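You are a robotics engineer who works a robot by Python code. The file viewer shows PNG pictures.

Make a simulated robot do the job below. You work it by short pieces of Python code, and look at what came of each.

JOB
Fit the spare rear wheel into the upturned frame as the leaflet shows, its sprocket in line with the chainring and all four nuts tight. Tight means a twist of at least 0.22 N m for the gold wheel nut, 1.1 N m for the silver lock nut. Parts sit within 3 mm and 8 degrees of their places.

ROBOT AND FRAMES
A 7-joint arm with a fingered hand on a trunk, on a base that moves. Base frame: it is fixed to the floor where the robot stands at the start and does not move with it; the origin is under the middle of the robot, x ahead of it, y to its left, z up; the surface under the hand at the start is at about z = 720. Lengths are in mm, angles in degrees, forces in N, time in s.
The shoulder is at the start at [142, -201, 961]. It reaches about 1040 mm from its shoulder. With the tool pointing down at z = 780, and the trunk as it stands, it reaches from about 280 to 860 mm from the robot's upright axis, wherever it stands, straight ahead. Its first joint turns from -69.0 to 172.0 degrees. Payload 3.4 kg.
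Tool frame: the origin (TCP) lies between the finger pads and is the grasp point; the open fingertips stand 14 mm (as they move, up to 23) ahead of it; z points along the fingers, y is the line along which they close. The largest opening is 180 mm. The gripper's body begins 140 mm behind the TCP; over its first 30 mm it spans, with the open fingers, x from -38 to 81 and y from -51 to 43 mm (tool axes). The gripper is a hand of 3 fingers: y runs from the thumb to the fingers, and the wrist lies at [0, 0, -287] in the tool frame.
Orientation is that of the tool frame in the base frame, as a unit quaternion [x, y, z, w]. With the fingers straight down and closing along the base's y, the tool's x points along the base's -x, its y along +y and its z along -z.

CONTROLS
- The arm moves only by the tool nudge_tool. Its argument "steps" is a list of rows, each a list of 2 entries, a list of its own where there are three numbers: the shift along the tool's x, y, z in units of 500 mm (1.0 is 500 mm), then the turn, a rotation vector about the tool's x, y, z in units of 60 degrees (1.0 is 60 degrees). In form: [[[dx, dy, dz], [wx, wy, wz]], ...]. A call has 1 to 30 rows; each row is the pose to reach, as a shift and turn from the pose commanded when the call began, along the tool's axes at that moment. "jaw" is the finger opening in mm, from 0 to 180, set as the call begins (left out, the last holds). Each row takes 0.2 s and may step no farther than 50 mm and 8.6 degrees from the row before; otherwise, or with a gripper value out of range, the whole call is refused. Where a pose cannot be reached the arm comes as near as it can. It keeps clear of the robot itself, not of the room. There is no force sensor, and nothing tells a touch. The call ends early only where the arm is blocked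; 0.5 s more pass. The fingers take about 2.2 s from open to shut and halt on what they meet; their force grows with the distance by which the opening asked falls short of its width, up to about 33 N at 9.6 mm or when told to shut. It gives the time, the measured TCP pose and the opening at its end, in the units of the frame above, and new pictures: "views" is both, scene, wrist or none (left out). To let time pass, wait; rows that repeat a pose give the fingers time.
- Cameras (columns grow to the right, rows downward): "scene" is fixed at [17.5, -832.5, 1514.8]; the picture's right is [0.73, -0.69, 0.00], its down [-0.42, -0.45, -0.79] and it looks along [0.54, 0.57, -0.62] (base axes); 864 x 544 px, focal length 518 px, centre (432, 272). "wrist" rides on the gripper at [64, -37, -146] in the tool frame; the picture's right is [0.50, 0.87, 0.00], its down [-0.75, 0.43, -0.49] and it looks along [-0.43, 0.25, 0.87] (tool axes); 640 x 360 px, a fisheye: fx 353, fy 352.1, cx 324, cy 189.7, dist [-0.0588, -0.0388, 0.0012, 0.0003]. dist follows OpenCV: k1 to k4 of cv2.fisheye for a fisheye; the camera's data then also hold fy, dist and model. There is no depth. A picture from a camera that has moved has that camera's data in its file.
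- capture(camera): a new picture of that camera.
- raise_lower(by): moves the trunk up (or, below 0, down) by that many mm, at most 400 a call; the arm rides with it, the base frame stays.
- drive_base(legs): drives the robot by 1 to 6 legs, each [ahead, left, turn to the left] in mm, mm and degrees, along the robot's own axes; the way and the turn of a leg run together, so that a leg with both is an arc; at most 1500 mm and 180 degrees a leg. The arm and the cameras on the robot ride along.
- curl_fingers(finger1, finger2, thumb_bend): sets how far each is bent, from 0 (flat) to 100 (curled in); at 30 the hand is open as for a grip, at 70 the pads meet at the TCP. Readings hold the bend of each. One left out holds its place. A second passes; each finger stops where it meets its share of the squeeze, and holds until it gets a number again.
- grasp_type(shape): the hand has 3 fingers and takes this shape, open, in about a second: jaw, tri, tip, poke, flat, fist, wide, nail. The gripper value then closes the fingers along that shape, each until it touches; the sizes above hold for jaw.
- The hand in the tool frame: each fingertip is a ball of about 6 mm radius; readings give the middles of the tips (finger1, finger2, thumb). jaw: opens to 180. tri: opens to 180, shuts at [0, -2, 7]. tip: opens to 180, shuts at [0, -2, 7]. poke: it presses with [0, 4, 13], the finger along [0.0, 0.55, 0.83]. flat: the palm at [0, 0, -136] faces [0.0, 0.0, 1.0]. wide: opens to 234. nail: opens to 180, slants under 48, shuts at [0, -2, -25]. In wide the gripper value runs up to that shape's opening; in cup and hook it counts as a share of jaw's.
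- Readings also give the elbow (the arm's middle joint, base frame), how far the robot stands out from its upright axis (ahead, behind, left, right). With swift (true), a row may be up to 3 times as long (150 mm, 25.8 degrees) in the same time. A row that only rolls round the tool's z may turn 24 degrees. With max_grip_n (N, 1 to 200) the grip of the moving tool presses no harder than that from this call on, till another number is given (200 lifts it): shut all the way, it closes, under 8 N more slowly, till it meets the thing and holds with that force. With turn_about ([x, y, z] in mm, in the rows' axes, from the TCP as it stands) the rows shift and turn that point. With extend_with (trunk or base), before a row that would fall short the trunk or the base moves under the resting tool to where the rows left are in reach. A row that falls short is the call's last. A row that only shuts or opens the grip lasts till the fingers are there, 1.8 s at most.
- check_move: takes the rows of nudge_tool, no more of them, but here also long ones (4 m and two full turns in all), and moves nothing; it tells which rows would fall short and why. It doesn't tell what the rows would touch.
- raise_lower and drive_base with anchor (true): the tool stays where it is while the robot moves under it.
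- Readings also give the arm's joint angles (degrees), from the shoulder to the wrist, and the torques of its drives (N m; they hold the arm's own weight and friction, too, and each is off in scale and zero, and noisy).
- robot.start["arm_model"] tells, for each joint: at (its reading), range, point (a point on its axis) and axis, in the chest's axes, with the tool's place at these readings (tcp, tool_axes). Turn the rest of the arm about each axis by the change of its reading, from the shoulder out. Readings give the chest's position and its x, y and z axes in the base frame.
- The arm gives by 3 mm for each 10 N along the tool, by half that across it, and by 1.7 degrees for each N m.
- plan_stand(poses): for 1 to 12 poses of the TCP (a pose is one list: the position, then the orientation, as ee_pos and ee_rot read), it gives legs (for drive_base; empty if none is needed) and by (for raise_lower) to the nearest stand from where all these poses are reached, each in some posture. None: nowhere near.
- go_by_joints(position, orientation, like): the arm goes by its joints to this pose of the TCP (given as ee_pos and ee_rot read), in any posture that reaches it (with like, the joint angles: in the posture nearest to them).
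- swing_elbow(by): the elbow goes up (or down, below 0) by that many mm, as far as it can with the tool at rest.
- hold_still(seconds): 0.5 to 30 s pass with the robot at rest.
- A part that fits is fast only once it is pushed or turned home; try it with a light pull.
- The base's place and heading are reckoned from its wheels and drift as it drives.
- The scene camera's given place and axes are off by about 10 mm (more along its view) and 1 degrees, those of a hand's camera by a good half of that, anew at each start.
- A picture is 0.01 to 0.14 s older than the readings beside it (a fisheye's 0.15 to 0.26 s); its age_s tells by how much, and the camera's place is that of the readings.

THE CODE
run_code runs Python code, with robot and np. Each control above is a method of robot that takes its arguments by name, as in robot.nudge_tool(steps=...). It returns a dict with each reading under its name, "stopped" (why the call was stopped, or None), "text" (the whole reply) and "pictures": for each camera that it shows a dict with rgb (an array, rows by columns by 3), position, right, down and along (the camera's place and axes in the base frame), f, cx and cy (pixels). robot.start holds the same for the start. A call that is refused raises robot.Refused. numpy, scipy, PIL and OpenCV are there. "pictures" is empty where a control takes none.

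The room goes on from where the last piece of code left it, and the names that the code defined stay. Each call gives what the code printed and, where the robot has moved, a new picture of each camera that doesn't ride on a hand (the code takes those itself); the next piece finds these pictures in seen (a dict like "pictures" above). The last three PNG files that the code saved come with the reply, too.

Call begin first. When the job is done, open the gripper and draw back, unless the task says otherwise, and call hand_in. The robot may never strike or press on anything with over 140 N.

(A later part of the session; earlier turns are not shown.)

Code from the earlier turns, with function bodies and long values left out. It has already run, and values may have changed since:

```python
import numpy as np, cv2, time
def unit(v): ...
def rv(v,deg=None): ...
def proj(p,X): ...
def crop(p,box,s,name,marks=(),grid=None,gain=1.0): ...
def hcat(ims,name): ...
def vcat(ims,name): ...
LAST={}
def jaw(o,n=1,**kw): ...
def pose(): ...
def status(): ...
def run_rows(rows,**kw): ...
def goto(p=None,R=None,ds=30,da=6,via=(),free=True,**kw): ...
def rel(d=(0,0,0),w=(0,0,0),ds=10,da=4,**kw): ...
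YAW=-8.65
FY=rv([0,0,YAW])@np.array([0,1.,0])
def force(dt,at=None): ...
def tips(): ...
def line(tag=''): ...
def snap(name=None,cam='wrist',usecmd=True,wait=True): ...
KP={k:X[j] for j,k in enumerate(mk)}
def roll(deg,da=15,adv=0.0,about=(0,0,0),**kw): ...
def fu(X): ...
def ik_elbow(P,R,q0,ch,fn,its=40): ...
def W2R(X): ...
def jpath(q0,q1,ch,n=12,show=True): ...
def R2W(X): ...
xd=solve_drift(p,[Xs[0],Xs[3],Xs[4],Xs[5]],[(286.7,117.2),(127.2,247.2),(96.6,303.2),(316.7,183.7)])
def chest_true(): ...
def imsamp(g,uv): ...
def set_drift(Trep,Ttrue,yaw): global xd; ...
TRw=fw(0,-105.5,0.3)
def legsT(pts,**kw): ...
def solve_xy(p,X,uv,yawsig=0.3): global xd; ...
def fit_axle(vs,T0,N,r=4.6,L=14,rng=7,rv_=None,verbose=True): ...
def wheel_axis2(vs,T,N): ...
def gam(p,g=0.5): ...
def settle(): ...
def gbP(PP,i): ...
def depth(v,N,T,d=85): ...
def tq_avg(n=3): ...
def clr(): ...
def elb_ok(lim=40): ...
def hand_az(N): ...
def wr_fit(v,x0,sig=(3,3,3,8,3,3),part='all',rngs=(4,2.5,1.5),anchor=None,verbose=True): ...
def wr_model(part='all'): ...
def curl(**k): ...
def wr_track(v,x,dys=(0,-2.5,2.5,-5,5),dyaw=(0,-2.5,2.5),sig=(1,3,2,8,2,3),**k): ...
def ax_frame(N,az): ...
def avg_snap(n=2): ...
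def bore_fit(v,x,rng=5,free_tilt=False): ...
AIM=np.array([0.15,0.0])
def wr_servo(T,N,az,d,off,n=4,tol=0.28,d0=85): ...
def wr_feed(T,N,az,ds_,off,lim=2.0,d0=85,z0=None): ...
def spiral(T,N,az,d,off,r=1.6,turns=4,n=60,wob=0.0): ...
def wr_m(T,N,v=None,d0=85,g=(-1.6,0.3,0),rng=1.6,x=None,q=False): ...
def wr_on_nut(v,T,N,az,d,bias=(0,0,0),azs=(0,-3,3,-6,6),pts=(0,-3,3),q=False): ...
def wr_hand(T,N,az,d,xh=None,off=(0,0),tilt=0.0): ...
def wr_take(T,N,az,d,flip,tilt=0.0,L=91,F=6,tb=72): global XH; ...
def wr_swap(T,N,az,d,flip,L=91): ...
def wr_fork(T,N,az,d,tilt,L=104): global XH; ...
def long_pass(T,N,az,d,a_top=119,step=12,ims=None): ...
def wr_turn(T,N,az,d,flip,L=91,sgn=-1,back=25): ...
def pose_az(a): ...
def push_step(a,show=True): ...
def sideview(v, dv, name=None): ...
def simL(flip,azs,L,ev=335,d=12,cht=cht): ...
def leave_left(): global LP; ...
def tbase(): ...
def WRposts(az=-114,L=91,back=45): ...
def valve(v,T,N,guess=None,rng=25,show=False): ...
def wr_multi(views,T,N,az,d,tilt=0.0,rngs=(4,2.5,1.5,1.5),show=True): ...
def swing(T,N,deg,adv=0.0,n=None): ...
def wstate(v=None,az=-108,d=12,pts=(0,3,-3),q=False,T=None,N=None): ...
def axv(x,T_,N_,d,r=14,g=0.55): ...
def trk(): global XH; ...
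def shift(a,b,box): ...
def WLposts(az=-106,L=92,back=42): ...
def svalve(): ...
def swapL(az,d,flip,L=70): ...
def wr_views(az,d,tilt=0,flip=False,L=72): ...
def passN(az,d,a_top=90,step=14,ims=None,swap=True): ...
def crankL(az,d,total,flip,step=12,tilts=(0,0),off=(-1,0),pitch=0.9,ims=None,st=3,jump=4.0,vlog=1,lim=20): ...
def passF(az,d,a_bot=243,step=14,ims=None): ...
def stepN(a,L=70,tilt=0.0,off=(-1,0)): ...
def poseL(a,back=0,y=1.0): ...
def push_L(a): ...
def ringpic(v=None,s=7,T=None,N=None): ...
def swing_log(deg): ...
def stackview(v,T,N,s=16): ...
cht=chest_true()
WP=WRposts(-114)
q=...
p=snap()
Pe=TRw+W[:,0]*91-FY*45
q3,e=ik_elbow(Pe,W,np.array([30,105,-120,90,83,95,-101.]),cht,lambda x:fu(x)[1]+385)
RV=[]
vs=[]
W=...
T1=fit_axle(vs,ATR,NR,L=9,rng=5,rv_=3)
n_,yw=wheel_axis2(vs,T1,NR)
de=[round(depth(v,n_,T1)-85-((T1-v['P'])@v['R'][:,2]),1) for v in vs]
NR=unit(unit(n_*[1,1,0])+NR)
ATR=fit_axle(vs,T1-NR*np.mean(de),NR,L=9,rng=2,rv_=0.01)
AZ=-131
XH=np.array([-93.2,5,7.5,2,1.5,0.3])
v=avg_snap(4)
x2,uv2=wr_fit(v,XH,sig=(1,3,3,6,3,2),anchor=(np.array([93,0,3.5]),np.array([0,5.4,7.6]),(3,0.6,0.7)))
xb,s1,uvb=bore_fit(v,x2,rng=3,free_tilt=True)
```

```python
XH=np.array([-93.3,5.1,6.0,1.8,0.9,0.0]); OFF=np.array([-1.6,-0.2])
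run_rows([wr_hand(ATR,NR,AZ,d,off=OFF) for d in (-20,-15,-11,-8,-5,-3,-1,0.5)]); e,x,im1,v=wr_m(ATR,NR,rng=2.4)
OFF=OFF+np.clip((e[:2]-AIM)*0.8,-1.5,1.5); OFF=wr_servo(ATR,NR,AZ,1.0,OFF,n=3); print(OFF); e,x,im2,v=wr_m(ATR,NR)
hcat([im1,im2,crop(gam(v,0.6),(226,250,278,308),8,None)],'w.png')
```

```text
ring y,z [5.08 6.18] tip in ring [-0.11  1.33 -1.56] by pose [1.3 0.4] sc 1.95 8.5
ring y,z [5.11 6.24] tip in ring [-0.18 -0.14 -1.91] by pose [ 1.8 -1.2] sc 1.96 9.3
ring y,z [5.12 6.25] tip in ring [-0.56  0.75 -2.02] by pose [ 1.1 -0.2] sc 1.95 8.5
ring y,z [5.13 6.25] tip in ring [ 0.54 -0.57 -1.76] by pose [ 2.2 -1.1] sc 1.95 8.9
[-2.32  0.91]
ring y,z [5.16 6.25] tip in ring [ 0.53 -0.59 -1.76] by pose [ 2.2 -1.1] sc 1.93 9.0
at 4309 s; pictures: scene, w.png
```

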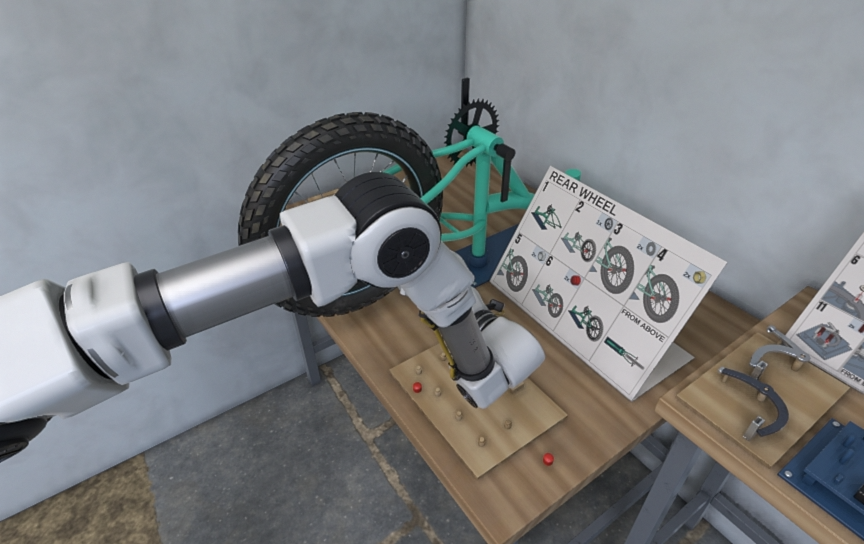

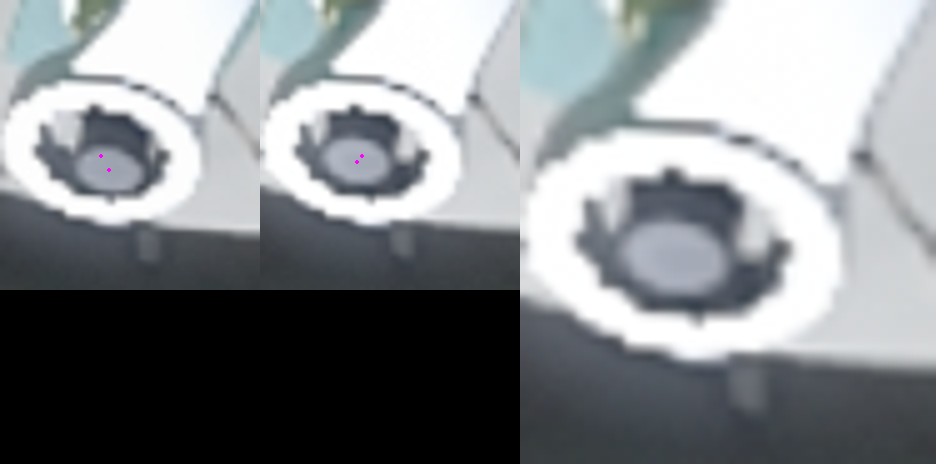

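```python
OFF=np.array([-2.1,0.8]); XH[1:3]=[5.1,6.2]
d,e,x=wr_feed(ATR,NR,AZ,(3,4.5,5.5,6.5,7.5),OFF,lim=2.3); ims=[]
spiral(ATR,NR,AZ,d,OFF,r=1.4,turns=3,n=45,wob=2.0); e,x,im,v=wr_m(ATR,NR); line(); print(d)
hcat([im,ringpic(v,T=ATR,N=NR)],'w.png')
```

```text
3 ring y,z [5.11 6.17] tip in ring [-0.07  0.3  -3.76] by pose [ 2.1 -0.1] sc 1.88 8.0
4.5 ring y,z [5.16 6.07] tip in ring [-0.26  0.7  -4.82] by pose [1.3 0.3] sc 1.85 8.5
5.5 ring y,z [5.15 6.05] tip in ring [ 0.45  0.18 -5.67] by pose [ 1.8 -0.9] sc 1.78 8.5
6.5 ring y,z [5.2  5.89] tip in ring [ 0.09 -0.48 -5.97] by pose [ 1.1 -1. ] sc 1.77 7.7
7.5 ring y,z [5.11 4.76] tip in ring [-0.04 -0.28 -6.38] by pose [ 1.4 -0.6] sc 1.78 8.5
ring y,z [4.89 5.26] tip in ring [-0.11 -0.26 -7.03] by pose [ 1.5 -0.6] sc 1.69 8.0
 cmd [ 485.29 -332.63  901.94] dev [ 0.71  0.73 -0.84] tq [-1.94 19.66  0.29 -5.51  0.82  0.45  0.03] tips [ 19.   16.7   8.1 -20.1  16.    7.9  -0.2  -4.3   7.1] o 13.6
7.5
at 4325 s; pictures: scene, w.png
```

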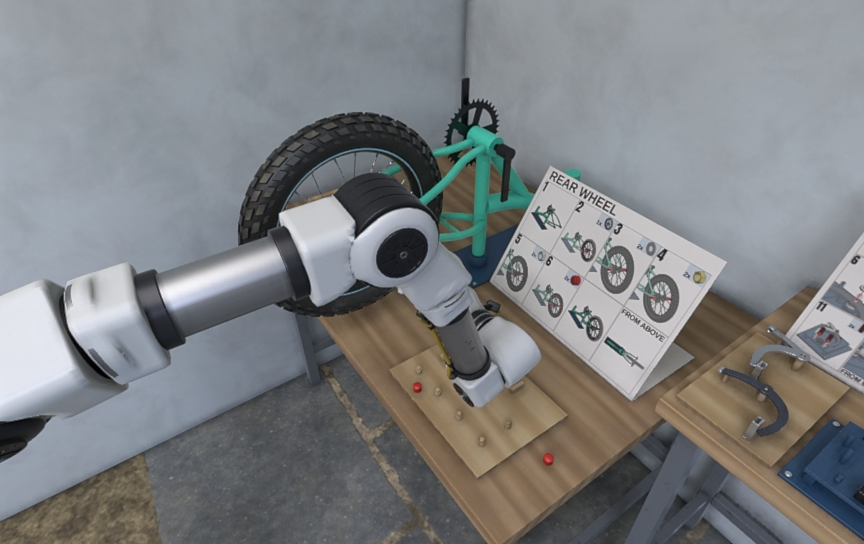

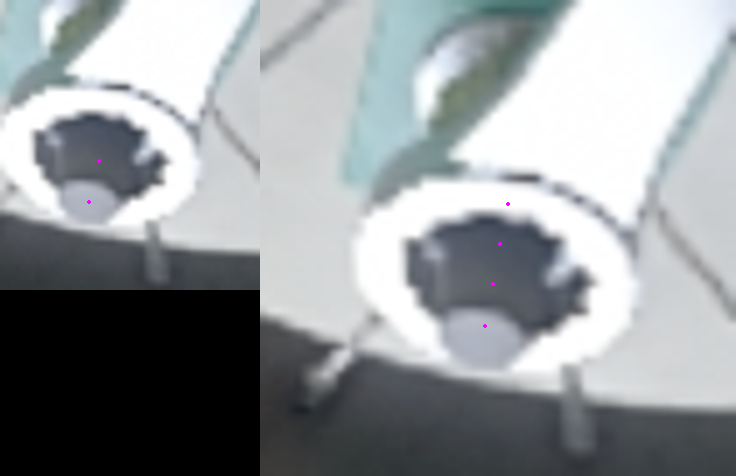

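```python
d=9.4; goto(*wr_hand(ATR,NR,AZ,d,off=OFF),ds=1,free=False); e,x,im0,v=wr_m(ATR,NR)
spiral(ATR,NR,AZ,d,OFF,r=1.6,turns=4,n=60,wob=2.5); e,x,im,v=wr_m(ATR,NR); line()
hcat([im0,im,ringpic(v,T=ATR,N=NR)],'w.png')
```

```text
ring y,z [5.16 4.32] tip in ring [ 0.32  0.01 -7.43] by pose [ 1.9 -0.6] sc 1.66 7.7
ring y,z [5.13 4.5 ] tip in ring [-0.13  0.26 -9.09] by pose [ 1.7 -0.6] sc 1.59 8.3
 cmd [ 487.04 -331.11  903.17] dev [-0.74  0.91 -0.27] tq [-1.63 20.45  0.91 -5.2   0.66  0.77  0.01] tips [ 19.2  17.5   8.  -20.1  16.    7.9   0.3  -4.2   6.7] o 13.7
at 4340 s; pictures: scene, w.png
```

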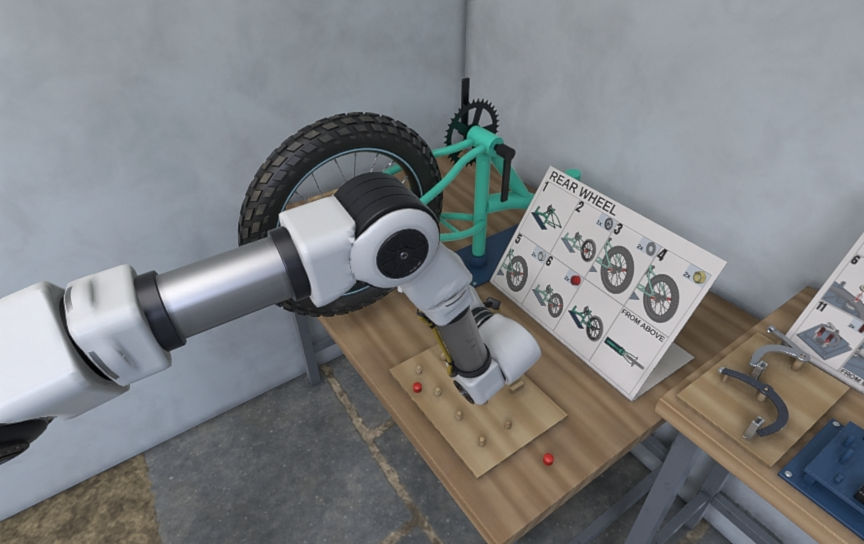

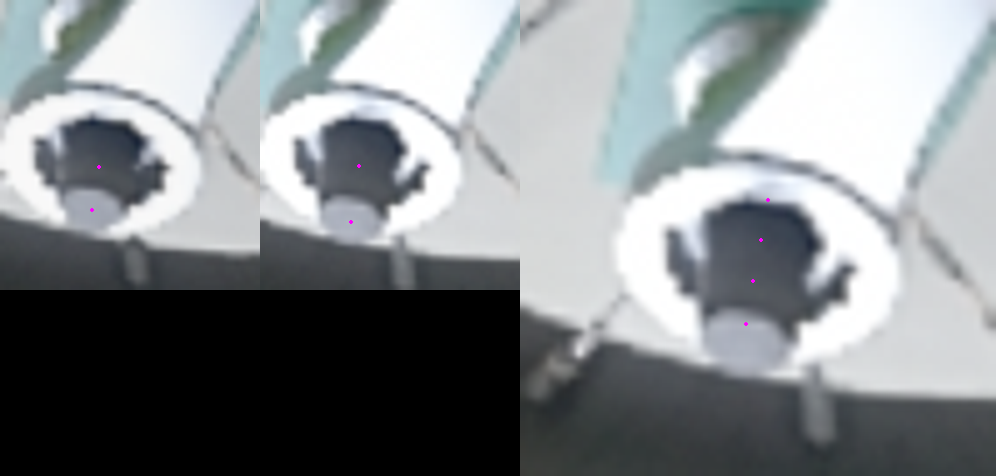

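```python
d=11.7; goto(*wr_hand(ATR,NR,AZ,d,off=OFF),ds=1,free=False); spiral(ATR,NR,AZ,d,OFF,r=0.9,turns=2,n=20,wob=1.5); e,x,im,v=wr_m(ATR,NR); ims=[ringpic(v,T=ATR,N=NR)]
jaw(62,1,max_grip_n=8); rel(NR*25,ds=6); jaw(46)
def wr_viewsR(az):
    P0,R0=pose(); W=ax_frame(NR,az); views=[avg_snap()]
    for dy,dx in ((-35,12),(40,12)):
        goto(P0+W[:,1]*dy+W[:,0]*dx,R0,ds=14,free=False); views.append(avg_snap())
    goto(P0,R0,ds=14,free=False); return views
views=wr_viewsR(AZ); res=[wr_multi(views,ATR,NR,a_,11.3,0,show=False) for a_ in (-127,-125,-123)]
ims+=[ringpic(views[0],T=ATR,N=NR),crop(gam(views[0],0.7),(200,0,460,310),1.5,None)]; hcat(ims,'w.png'); print(valve(views[0],ATR,NR,-124))
```

```text
ring y,z [5.56 4.78] tip in ring [  0.31  -0.25 -10.51] by pose [ 1.8 -0.9] sc 1.42 8.1
multi: off [-2.3  0.5] d 13.3 az -126.4 tilt -0.6 roll 10.6 res 0.21 depth at 91: 12.3
multi: off [-3.   3.2] d 16.1 az -125.4 tilt -1.6 roll 5.6 res 0.28 depth at 91: 13.6
multi: off [-1.4  1.7] d 13.9 az -122.5 tilt -0.4 roll 8.3 res 0.21 depth at 91: 13.2
(-123.11970335214234, 120.09402198791503)
at 4358 s; pictures: scene, w.png
```

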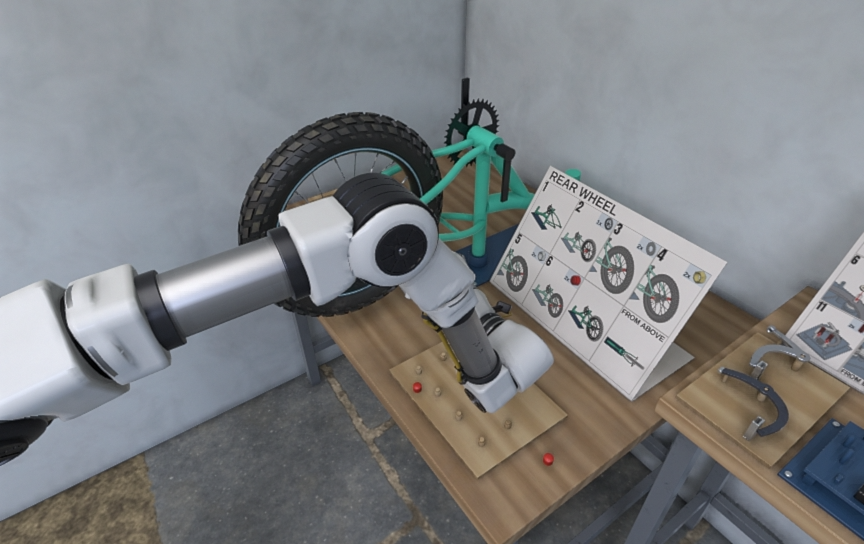

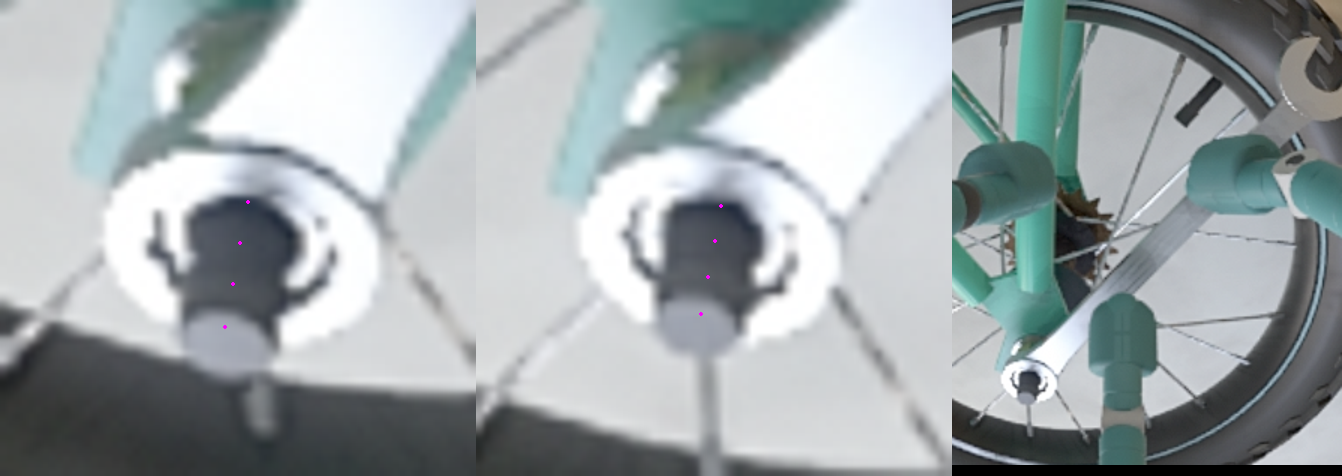

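```python
res=[wr_multi(views,ATR,NR,a_,11.0,0,show=False) for a_ in (-121,-119,-117,-115)]
xm=wr_multi(views,ATR,NR,-118,11,0,show=True)
```

```text
multi: off [-2.5  1. ] d 12.1 az -122.3 tilt -1.5 roll 4.2 res 0.33 depth at 91: 9.7
multi: off [-0.  -0.3] d 10.7 az -120.9 tilt -2.8 roll 10.5 res 0.22 depth at 91: 6.3
multi: off [-0.4 -0.2] d 11.2 az -117.2 tilt -1.6 roll 11.6 res 0.28 depth at 91: 8.7
multi: off [-0.9  0.2] d 11.8 az -115.1 tilt -1.0 roll 10.4 res 0.19 depth at 91: 10.2
multi: off [ 0.1 -0.6] d 10.5 az -120.5 tilt -6.0 roll 10.6 res 0.21 depth at 91: 1.0
at 4358 s; pictures: w.png
```

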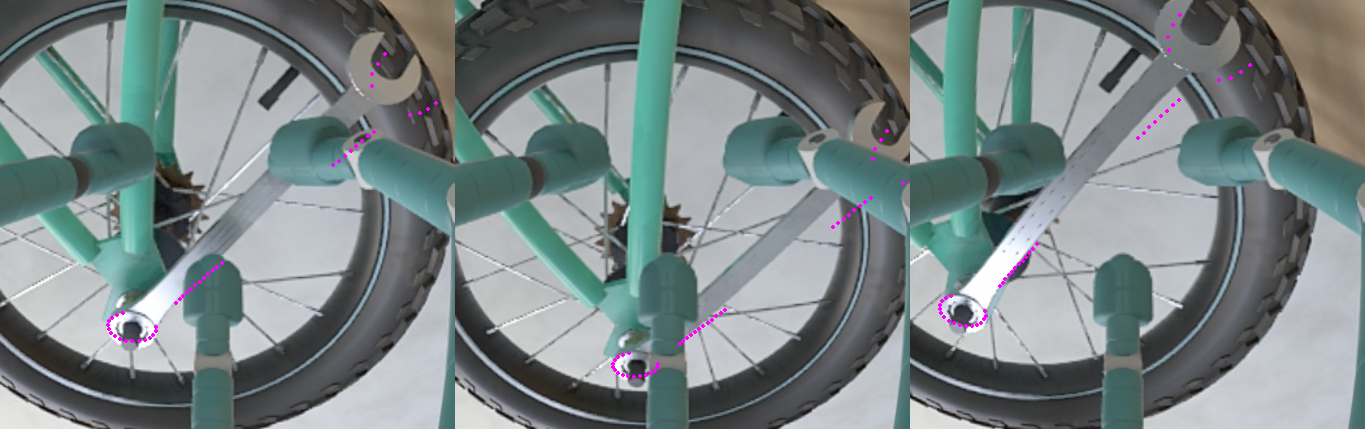

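```python
def wr_best(views,T,N,azs,d):
    M,Nn=wr_model('all'); best=None
    import io,contextlib
    for a_ in azs:
        with contextlib.redirect_stdout(io.StringIO()): x=wr_multi(views,T,N,a_,d,0,rngs=(2.5,1.5,1.5),show=False)
        c=T-N*x[2]+ax_frame(N,a_)@[x[0],x[1],0]; R=ax_frame(N,x[3])@rv([0,-x[4],0])@rv([x[5],0,0]); uvs=[proj(v,M@R.T+c) for v in views]
        s=0
        for v,uv in zip(views,uvs):
            tg=proj(v,(M+np.cross([0,0,1],Nn)*0.5)@R.T+c)-uv; n=np.c_[tg[:,1],-tg[:,0]]; n/=np.linalg.norm(n,axis=1)[:,None]; g=v['rgb'].astype(np.float32)
            ok=(uv[:,0]>6)&(uv[:,0]<633)&(uv[:,1]>6)&(uv[:,1]<353); s+=(np.sqrt(np.linalg.norm(imsamp(g,uv+n)-imsamp(g,uv-n),axis=1))*ok).sum()
        if best is None or s>best[0]: best=(s,x,uvs)
    s,x,uvs=best; print('best off',np.round(x[:2],1),'d %.1f az %.1f tilt %.1f roll %.1f'%tuple(x[2:]),round(s))
    hcat([crop(gam(v,0.7),(150,0,500,330),1.3,None,marks=list(uv[::2])) for v,uv in zip(views,uvs)],'w.png'); return x
xm=wr_best(views,ATR,NR,np.arange(-127,-119,0.7),11.3)
```

```text
best off [-2.3  0.8] d 11.0 az -122.2 tilt -0.7 roll -0.5 2072
at 4358 s; pictures: w.png
```

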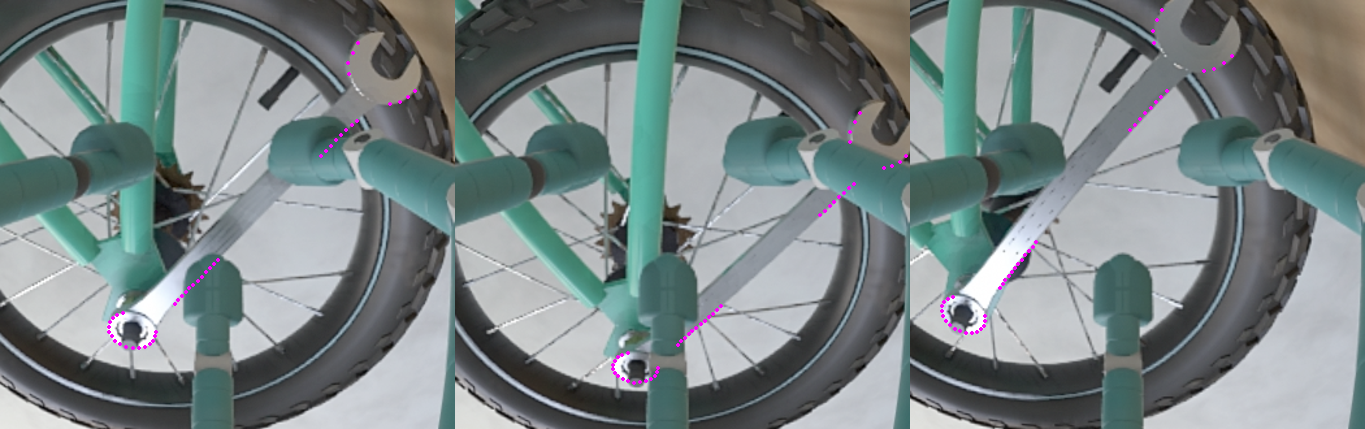

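```python
AZ=-122.2; DW=11.2; LL=118; TL_=-1.2
goto(*wr_hand(ATR,NR,AZ,DW-25,np.array([-91,-4.5,4.3,0,0,0.])),ds=6,free=False)
azm,tilt,v,uv=wr_turn(ATR,NR,AZ,DW,True,L=118,sgn=1)
wr_fork(ATR,NR,AZ,DW,TL_,L=LL); line()
run_rows([pose_az(AZ-3)]); run_rows([pose_az(AZ-2.2)]); B0=tq_avg(4); PL=[]
ims=[crop(gam(avg_snap(),0.7),(200,0,460,260),2,None)]; AP=AZ-2
for st_ in [3]*6+[1.5]*12:
    AP+=st_; Ft=push_step(AP)
    if Ft>11.6: break
v=avg_snap(); ims.append(crop(gam(v,0.7),(200,0,460,260),2,None)); hcat(ims,'w.png'); print(valve(v,ATR,NR,-105))
```

```text
wrench az -121.6 tilt inward -3.0 ring off [-5.4  0.7 11.1] score 14.49
 cmd [ 491.56 -332.33  872.88] dev [-0.96  0.83  0.32] tq [-1.21 20.96  0.04 -4.68  0.52  0.72  0.06] tips [ 20.8  12.3   6.5 -20.3  12.3   7.2  -0.1 -23.2   7.4] o 34.5
az -121.2 Ft 1.3 N (r -0.1 ax 0.0) torque 0.15 dtq [ 0.03 -0.95 -0.19  0.61 -0.35 -0.07  0.01] fingers y [12.1 12.3] z [8.3 7.2] dev [-0.2  0.1 -0.6]
az -118.2 Ft 2.8 N (r 0.0 ax -0.3) torque 0.33 dtq [-0.21 -2.01 -0.55  1.2  -0.73 -0.19 -0.01] fingers y [10.3 11. ] z [6.5 6.9] dev [-1.  -0.4  1.3]
az -115.2 Ft 2.1 N (r 0.5 ax 0.1) torque 0.24 dtq [-0.19 -1.87 -0.3   1.03 -0.52 -0.25  0.04] fingers y [11.8 11. ] z [6.9 6.9] dev [ 0.8 -0.3  1. ]
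az -112.2 Ft 2.4 N (r -0.1 ax -0.2) torque 0.28 dtq [-0.21 -1.3  -0.11  1.17 -0.64 -0.09  0.03] fingers y [11.8 12.2] z [6.9 7.5] dev [-1.4  0.1 -0.2]
az -109.2 Ft 2.9 N (r -0.6 ax -0.3) torque 0.35 dtq [-0.19 -1.92  0.04  1.55 -0.78  0.06 -0.03] fingers y [11.8 11.3] z [6.9 7.7] dev [0.1 0.9 0.6]
az -106.2 Ft 2.9 N (r -1.0 ax -0.3) torque 0.34 dtq [ 0.12 -1.05  0.23  1.66 -0.77  0.21 -0.01] fingers y [11.8 11.8] z [7.  7.8] dev [-1.  -0.8  0.2]
az -104.7 Ft 3.0 N (r -0.4 ax -0.6) torque 0.35 dtq [-0.13 -1.62 -0.06  1.73 -0.76  0.05 -0.02] fingers y [11.  11.3] z [7.2 7.8] dev [-1.4  0.1 -1.1]
az -103.2 Ft 4.2 N (r 0.0 ax -0.3) torque 0.50 dtq [-0.21 -2.57 -0.05  2.31 -1.1  -0.07  0.02] fingers y [11.5 11.7] z [7.2 7.6] dev [-1.8 -0.4  0.2]
az -101.7 Ft 6.7 N (r 0.1 ax -1.3) torque 0.79 dtq [-0.47 -2.91 -0.45  3.23 -1.75 -0.14  0.01] fingers y [11.9 12.6] z [6.5 6.7] dev [ 0.2 -1.1  0.1]
az -100.2 Ft 9.1 N (r 0.4 ax -1.3) torque 1.07 dtq [-0.5  -3.98 -0.49  4.24 -2.43 -0.22  0.02] fingers y [12.5 11.9] z [6.4 7.1] dev [-0.5 -1.6 -0.2]
az -98.7 Ft 10.8 N (r -0.0 ax -1.6) torque 1.27 dtq [-0.63 -4.83 -0.51  4.7  -2.9  -0.05  0.05] fingers y [12.6 12.3] z [8.1 7.8] dev [-1.4 -1.8 -1. ]
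az -97.2 Ft 11.9 N (r 0.2 ax -1.6) torque 1.41 dtq [-0.71 -5.08 -0.36  5.23 -3.21 -0.06  0.07] fingers y [11.7 12.1] z [6.6 6.7] dev [-0.4 -3.2 -0.8]
(-109.10315898951231, 9.50474033355713)
at 4395 s; pictures: scene, w.png
```

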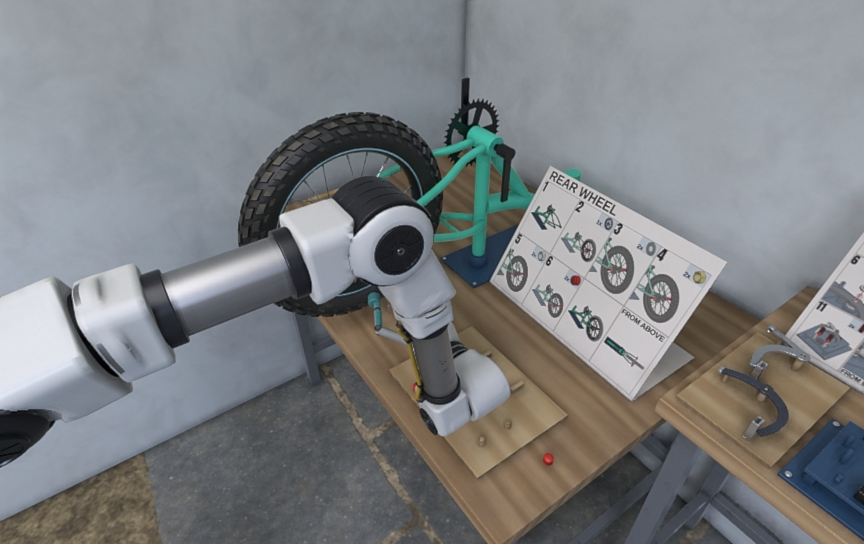

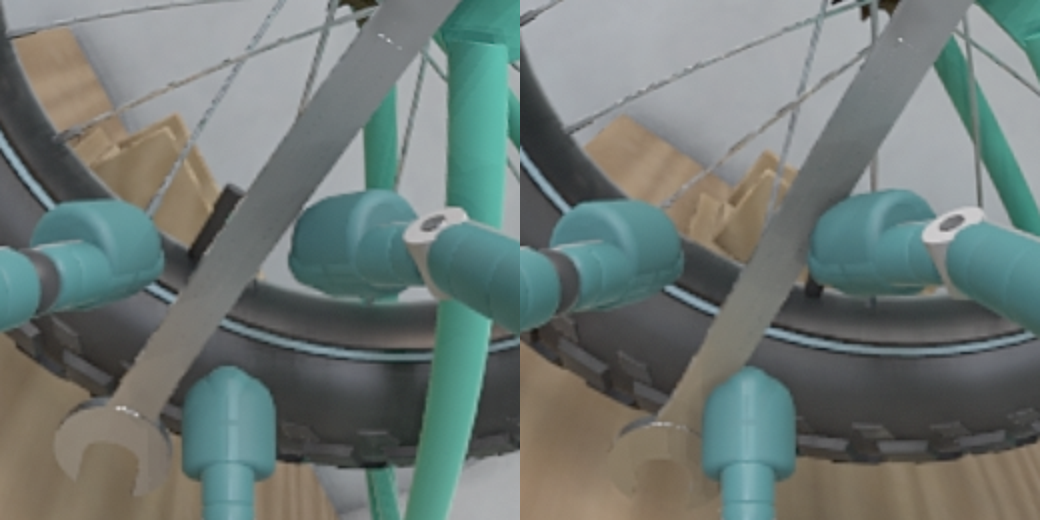

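```python
run_rows([pose_az(AP-k) for k in (2,4,6,8,10,11)]); jaw(62,1,max_grip_n=8); rel(NR*27,ds=6); v=avg_snap(); print(valve(v,ATR,NR,-112))
goto(ATR+NR*30+[0,0,-10],ax_frame(NR,80),ds=14,da=5,free=False); ims=[]; gv=[]
for az in (100,80,60):
    W=ax_frame(NR,az); goto(ATR+NR*22-W@np.array([-62,8,0]),W,ds=14,da=6,free=False); print(elb_ok()); v=avg_snap(4); gv.append(v); ims.append(stackview(v,ATR,NR))
hcat(ims,'w.png'); status()
```

```text
(-116.91175774010313, 38.41033821105957)
250
250
242
t 4407.7 pos [ 383.1 -335.  1019.9] z [0.24 0.97 0.  ] y [ 0.84 -0.21  0.5 ] dev [-0.14 -1.93  0.23] [ 0.08  0.1  -0.12] open 62.7 q [26.9, 125.3, -112.8, 115.4, 78.1, 88.1, 67.3] elbow [166.0, -577.9, 1363.9]
at 4408 s; pictures: scene, w.png
```

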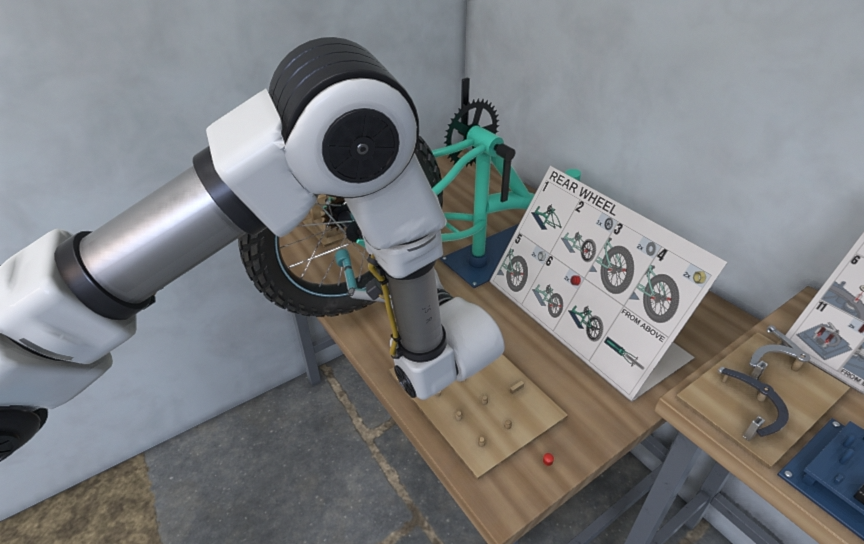

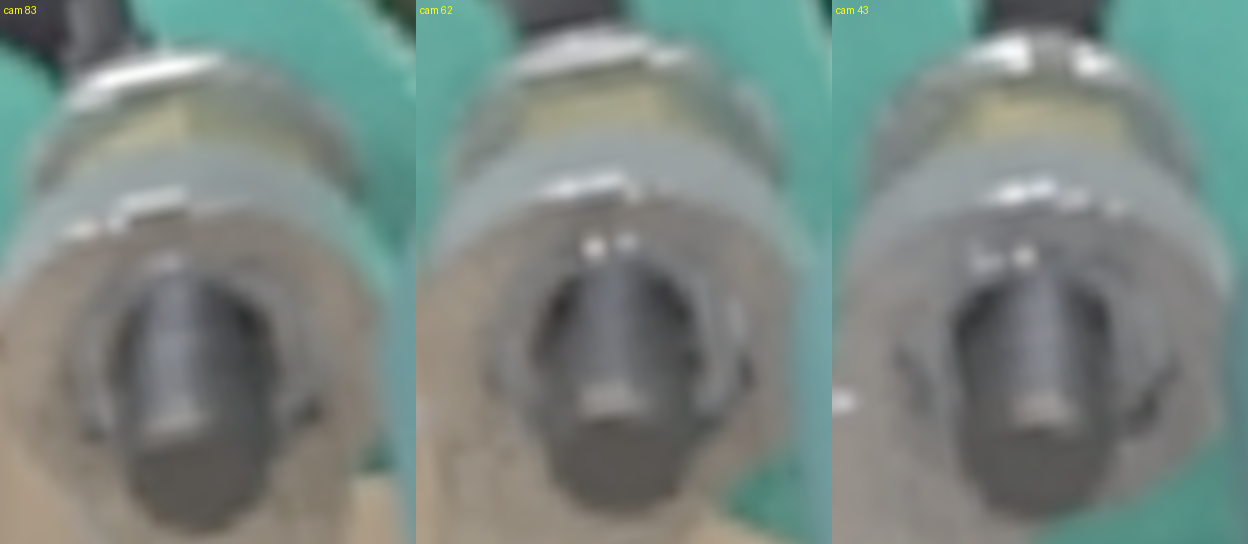

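```python
AZ=-105; DW=11.2
goto(ATR+NR*32,pose()[1],ds=14,free=False); roll(AZ-hand_az(NR),da=18); goto(*wr_hand(ATR,NR,AZ,DW-25,np.array([-91,-4.5,4.3,0,0,0.])),ds=14,free=False); jaw(46)
views=wr_viewsR(AZ); xm=wr_best(views,ATR,NR,np.arange(-108,-101,0.7),11.3); AZ=xm[3]; DW=xm[2]; TLN=float(np.clip(xm[4],-2,1))
def poseN(a,back=0,y=1.0,L=100): return wr_hand(ATR,NR,a,DW-back,np.array([-L,y,4.2,0,0,0.]),(0,0),TLN)
run_rows([poseN(AZ,k,-5) for k in (24,18,12,7,3,0)]); jaw(34,1,max_grip_n=6)
run_rows([poseN(AZ-k) for k in (0,2,4,6,8)]); B0=tq_avg(4); AP=AZ-8; print(valve(avg_snap(),ATR,NR,-117))
def pull_step(a):
    run_rows([poseN(a)]); t=tq_avg(2); W=ax_frame(NR,a); F=W.T@-force(t-B0); v=snap(); vv=valve(v,ATR,NR,-122,rng=30)
    print('az %.1f F %s torque %.2f m7 %.2f fingers %s valve %.1f(%d)'%(a,np.round(F,1),F[1]*0.1,t[6]-B0[6],np.round(tips()[:2,1],1),*vv)); return F[1]
for i in range(14):
    AP-=3
    if pull_step(AP)<-6.5: break
crop(gam(avg_snap(),0.7),(180,0,460,310),2,'w.png')
```

```text
best off [-1.7  0.8] d 10.5 az -104.4 tilt -0.8 roll -1.4 1925
(-117.54770770096736, 113.58072662353516)
az -115.4 F [ 0.  -0.1 -0.3] torque -0.01 m7 0.03 fingers [12.1 11.5] valve -117.4(120)
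az -118.4 F [-0.1 -2.8 -0.2] torque -0.28 m7 -0.00 fingers [10.7 11.9] valve -118.6(109)
az -121.4 F [ 0.2 -3.3  0.5] torque -0.33 m7 -0.01 fingers [10.7 11.8] valve -108.0(17)
az -124.4 F [-0.1 -3.3  0.9] torque -0.33 m7 -0.01 fingers [10.7 11.8] valve -110.2(11)
az -127.4 F [-0.  -4.3  0.6] torque -0.43 m7 -0.03 fingers [11.4 12.1] valve -143.5(23)
az -130.4 F [ 0.4 -4.5  0.1] torque -0.45 m7 -0.04 fingers [11.2 11.9] valve -141.2(22)
az -133.4 F [ 0.5 -4.8 -0. ] torque -0.48 m7 0.00 fingers [11.2 10.8] valve -97.2(22)
az -136.4 F [ 1.1 -7.7  0.5] torque -0.77 m7 -0.07 fingers [12.3 12.8] valve -97.5(59)
at 4442 s; pictures: scene, w.png
```

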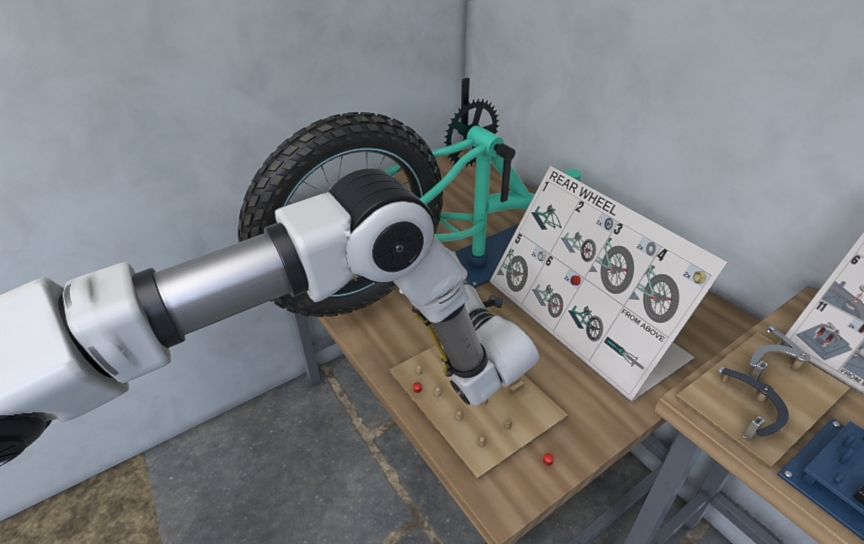

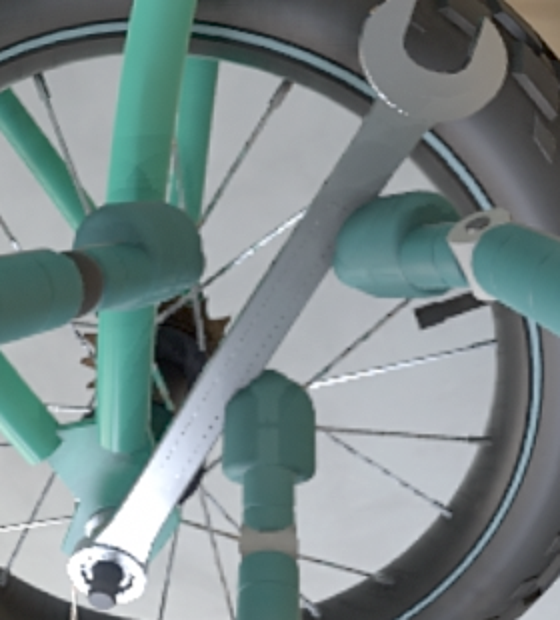

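```python
run_rows([poseN(AP+k) for k in (2,4,7,10,13,15)]); jaw(62,1,max_grip_n=8); rel(NR*27,ds=6); v=avg_snap(); print(valve(v,ATR,NR,-100))
goto(ATR+NR*32,pose()[1],ds=14,free=False); roll(60-hand_az(NR),da=18); ims=[]; gv=[]
for az in (60,80,100):
    W=ax_frame(NR,az); goto(ATR+NR*22-W@np.array([-62,8,0]),W,ds=14,da=6,free=False); v=avg_snap(4); gv.append(v); ims.append(stackview(v,ATR,NR))
hcat(ims[::-1],'w.png'); status()
```

```text
(-97.26366255888536, 23.531073760986303)
t 4457.8 pos [ 422.8 -341.7 1032.8] z [0.24 0.97 0.  ] y [ 0.96 -0.23 -0.18] dev [-0.06  1.17  0.38] [0.1  0.27 0.17] open 61.4 q [17.8, 123.6, -108.3, 108.3, 82.0, 94.7, 113.7] elbow [180.2, -549.1, 1356.9]
at 4458 s; pictures: scene, w.png
```

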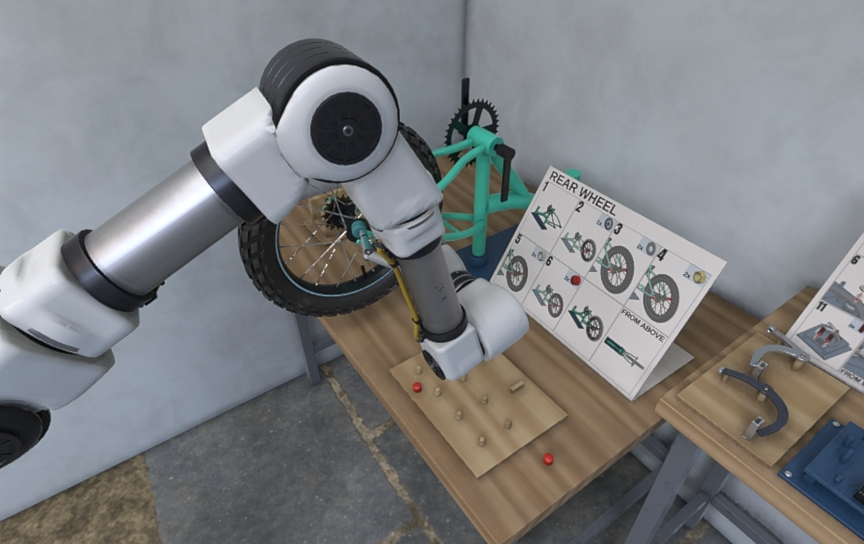

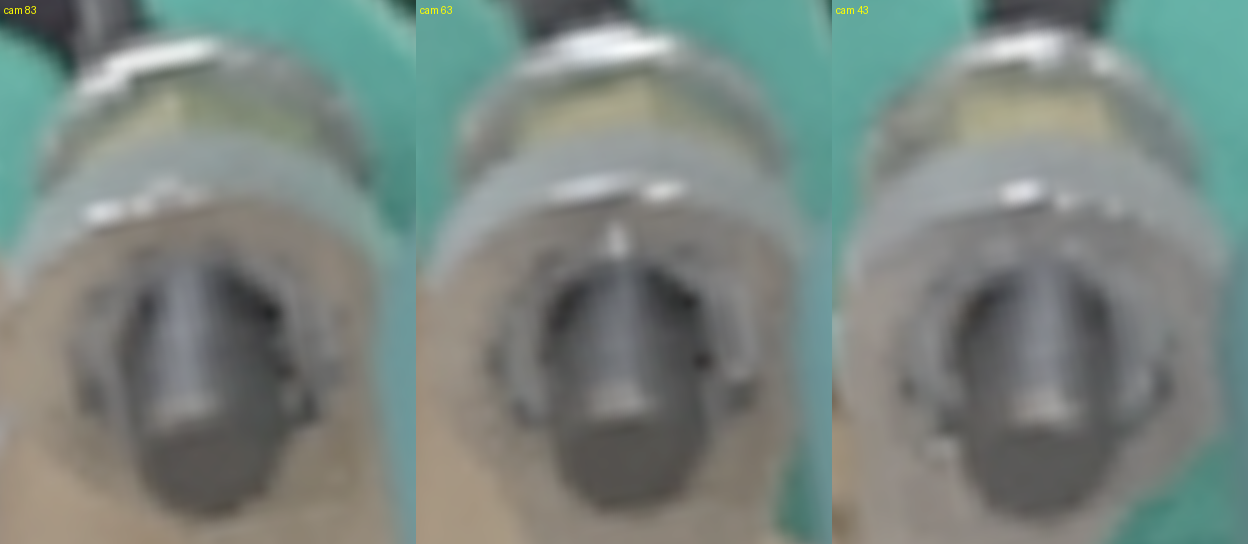

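```python
AZ=-122.0; DW=10.8; LL=118; TL_=-1.0
P,R=wr_hand(ATR,NR,AZ,DW-25,np.array([LL,-4.5,4.3,0,0,180.])); goto(ATR+NR*32,R,ds=14,da=8,free=False); goto(P,R,ds=14,free=False); jaw(46); v=avg_snap()
azm,tilt,C,Wm,uv=wr_on_nut(v,ATR,NR,AZ,DW,bias=(-1.8,0,0)); ims=[crop(gam(v,0.7),(200,0,460,260),2,None,marks=list(uv[::3]))]
assert abs(azm-AZ)<3.5
wr_fork(ATR,NR,azm-0.6,DW,TL_,L=LL)
run_rows([pose_az(AZ-3)]); run_rows([pose_az(AZ-2.2)]); B0=tq_avg(4); PL=[]; AP=AZ-2
for st_ in [4.5]*4+[2]*10:
    AP+=st_; Ft=push_step(AP)
    if Ft>12.6: break
ims.append(crop(gam(avg_snap(),0.7),(200,0,460,260),2,None)); hcat(ims,'w.png')
run_rows([pose_az(AP-k) for k in (2,4,6,8,10,12)]); jaw(62,1,max_grip_n=8); rel(NR*25,ds=6)
```

```text
wrench az -121.9 tilt inward -5.8 ring off [-8.4  1.4 10.8] score 14.47
az -119.5 Ft 2.8 N (r -0.3 ax 0.3) torque 0.33 dtq [ 0.05 -1.31 -0.12  1.11 -0.81 -0.13 -0.02] fingers y [10.8 11. ] z [7.  6.4] dev [ 1.1 -0.7  0.9]
az -115.0 Ft 2.5 N (r -0.5 ax -0.1) torque 0.29 dtq [ 0.11 -1.5  -0.05  1.41 -0.66  0.    0.01] fingers y [12. 11.] z [6.9 6.4] dev [1.1 0.3 0.6]
az -110.5 Ft 2.8 N (r 0.4 ax 0.1) torque 0.33 dtq [ 0.07 -1.74 -0.23  1.47 -0.75 -0.24 -0.03] fingers y [12.2 10.3] z [6.5 8.1] dev [1.6 0.7 0.3]
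az -106.0 Ft 2.7 N (r 0.0 ax -0.5) torque 0.32 dtq [ 0.   -1.6  -0.25  1.55 -0.68 -0.08 -0.02] fingers y [11.3 11.4] z [7.1 6.9] dev [ 0.9  0.9 -1.3]
az -104.0 Ft 3.1 N (r -0.2 ax -0.1) torque 0.37 dtq [ 0.2  -1.66  0.03  1.84 -0.82  0.01  0.  ] fingers y [12. 11.] z [7.1 7.7] dev [-0.3  0.1  0.5]
az -102.0 Ft 5.6 N (r 0.1 ax -0.8) torque 0.66 dtq [-0.14 -2.94 -0.35  2.73 -1.47 -0.09 -0.02] fingers y [11.6 11.7] z [6.6 7.4] dev [ 0.5 -0.9 -0.5]
az -100.0 Ft 8.4 N (r -0.3 ax -0.7) torque 1.00 dtq [-0.01 -3.51 -0.17  3.74 -2.3  -0.01  0.04] fingers y [11.6 12.6] z [6.6 7.3] dev [ 1.2 -3.  -0.7]
az -98.0 Ft 11.1 N (r -1.0 ax -0.6) torque 1.31 dtq [-0.1  -4.53  0.2   4.41 -3.06  0.28  0.06] fingers y [11.6 11.5] z [6.6 7.2] dev [-1.3 -2.8  0.2]
az -96.0 Ft 13.0 N (r -0.8 ax -0.2) torque 1.53 dtq [ 0.13 -4.81  0.47  5.24 -3.62  0.29  0.09] fingers y [11.5 12. ] z [7.3 7.3] dev [-0.8 -3.2  0.5]
at 4490 s; pictures: scene, w.png
```

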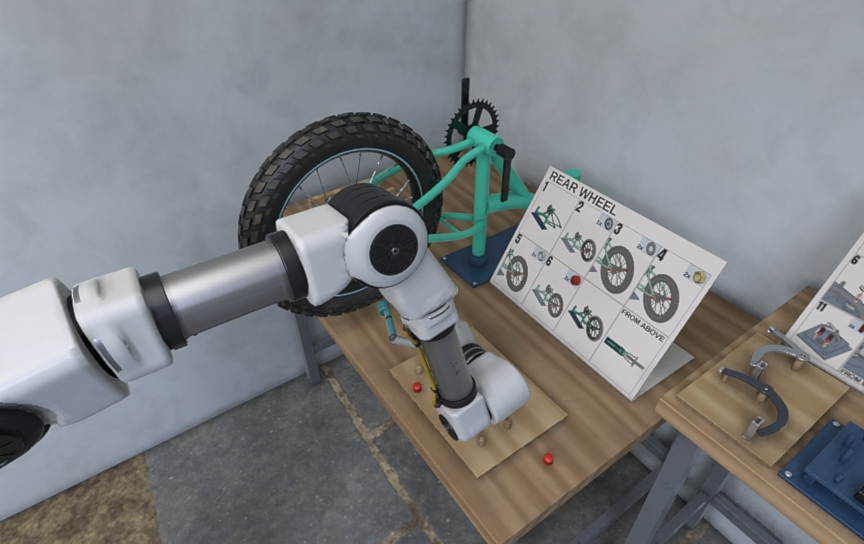

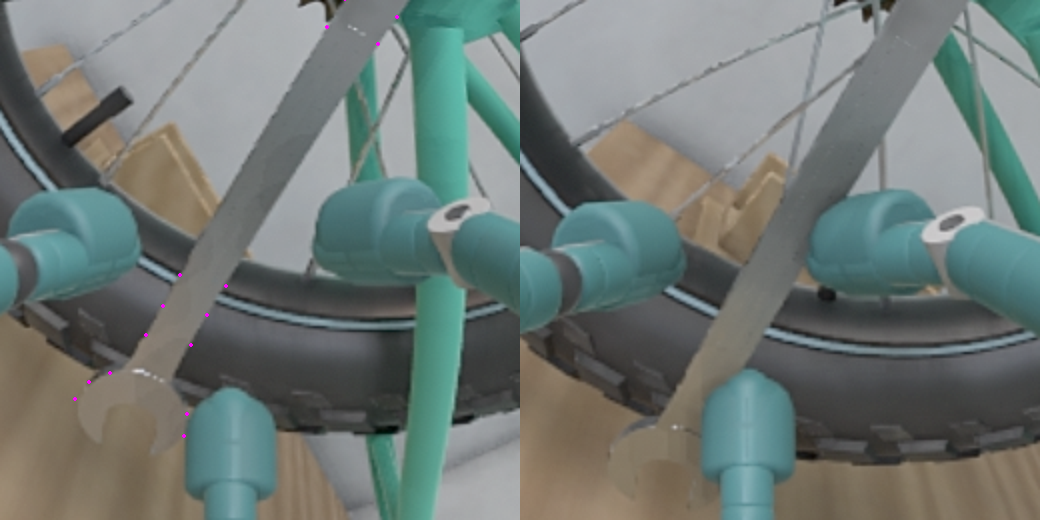

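```python
import inspect
print(status())
print(ATR,NR,DW)
```

```text
t 4490.1 pos [ 454.1 -347.6  857.6] z [ 0.25  0.97 -0.02] y [ 0.92 -0.23  0.31] dev [-0.82  1.41  0.08] [-0.21  0.23 -0.  ] open 61.9 q [21.5, 97.6, -116.5, 86.4, 90.0, 98.7, 82.6] elbow [235.3, -525.1, 1191.1]
None
[ 425.34 -320.82  969.97] [-0.24 -0.97  0.  ] 10.8
at 4490 s; pictures: none, as the robot has not moved
```

```python
AZ=-104.5
azm,tilt,v,uv=wr_turn(ATR,NR,AZ,DW,False,L=91,sgn=-1)
print(azm,tilt); status()
views=wr_viewsR(AZ); xm=wr_best(views,ATR,NR,np.arange(-108,-101,0.7),11)
```

```text
wrench az -104.8 tilt inward -1.8 ring off [-2.2  0.9 10.7] score 20.52
-104.76668508826072 -1.8238460192205979
t 4498.0 pos [ 438.9 -343.1  880.8] z [0.24 0.97 0.  ] y [-0.94  0.23 -0.25] dev [0.12 0.11 0.06] [0.27 0.23 0.14] open 45.9 q [21.5, 100.5, -115.5, 91.0, 88.0, 98.9, -95.9] elbow [233.6, -531.6, 1217.8]
best off [-2.3  1.1] d 11.5 az -104.1 tilt 0.9 roll -1.9 1744
at 4503 s; pictures: scene, w.png
```

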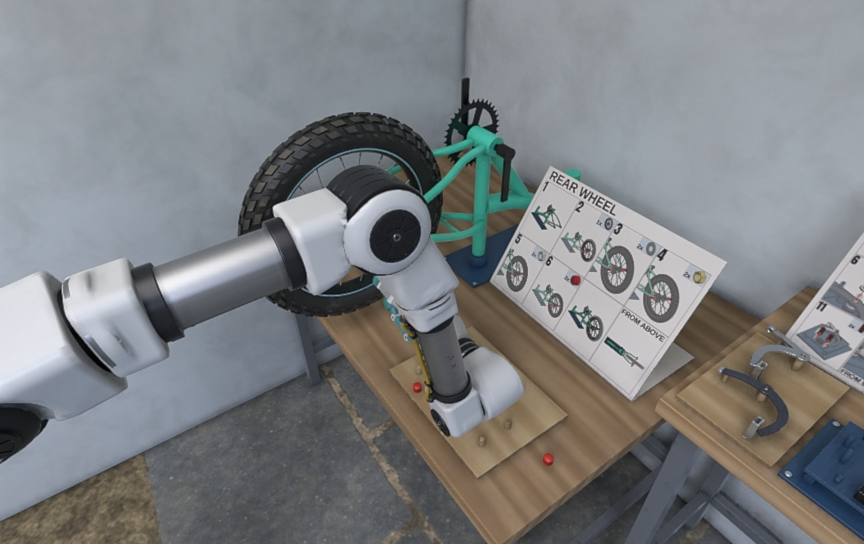

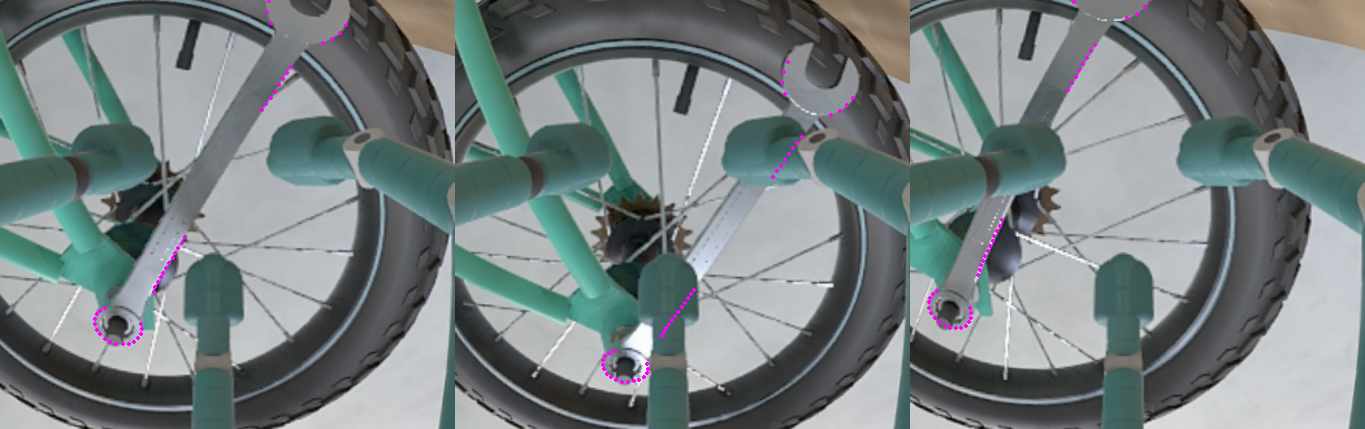

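```python
az=xm[3]; d=11.2; tilt=0.5
wr_take(ATR,NR,az-0.5,d,False,tilt,L=91,F=6,tb=71.5); print(XH, np.round(tips(),1))
swing(ATR,NR,-5)
rel([0,0,0],max_grip_n=9); curl(thumb_bend=73)
swing(ATR,NR,-3.5); line()
v=avg_snap(); x,uv=wr_track(v,XH,dys=(0,-2,2),dyaw=(0,)); print(np.round(x,1)); print(np.round(tips(),1))
hcat([crop(gam(v,0.7),(150,0,500,330),1.5,None,marks=list(uv[::3])), ringpic(v,T=ATR,N=NR)],'w.png')
```

```text
cmd [ 447.79 -318.45  881.43] dev [ 0.21  0.45 -0.63] tq [-1.14 19.97 -0.01 -3.28 -0.46  0.43  0.05] tips [ 18.   11.5   7.5 -19.1  12.4   6.7   0.   -9.4   7.4] o 14.0
[-91.     0.77   4.3    0.     0.     0.  ] [[ 18.   11.5   7.5]
 [-19.1  12.4   6.7]
 [  0.   -9.4   7.4]]
 cmd [ 460.27 -321.54  885.54] dev [ 0.13  1.14 -0.74] tq [-1.11 21.22  0.04 -4.28  0.45  0.75 -0.02] tips [ 17.4  15.3   7.9 -18.9  14.5   8.4   0.1  -4.5   7.5] o 13.3
wrench ring [-87.2    1.9    2.54] roll,pitch,yaw [16.6 -5.5  2.5] res 0.58 at x=0: [-0.28  4.63 14.21] L 87.7
[-87.2   1.9   2.5  16.6  -5.5   2.5]
[[ 17.4  15.3   7.9]
 [-18.9  14.5   8.4]
 [  0.1  -4.5   7.5]]
at 4512 s; pictures: scene, w.png
```

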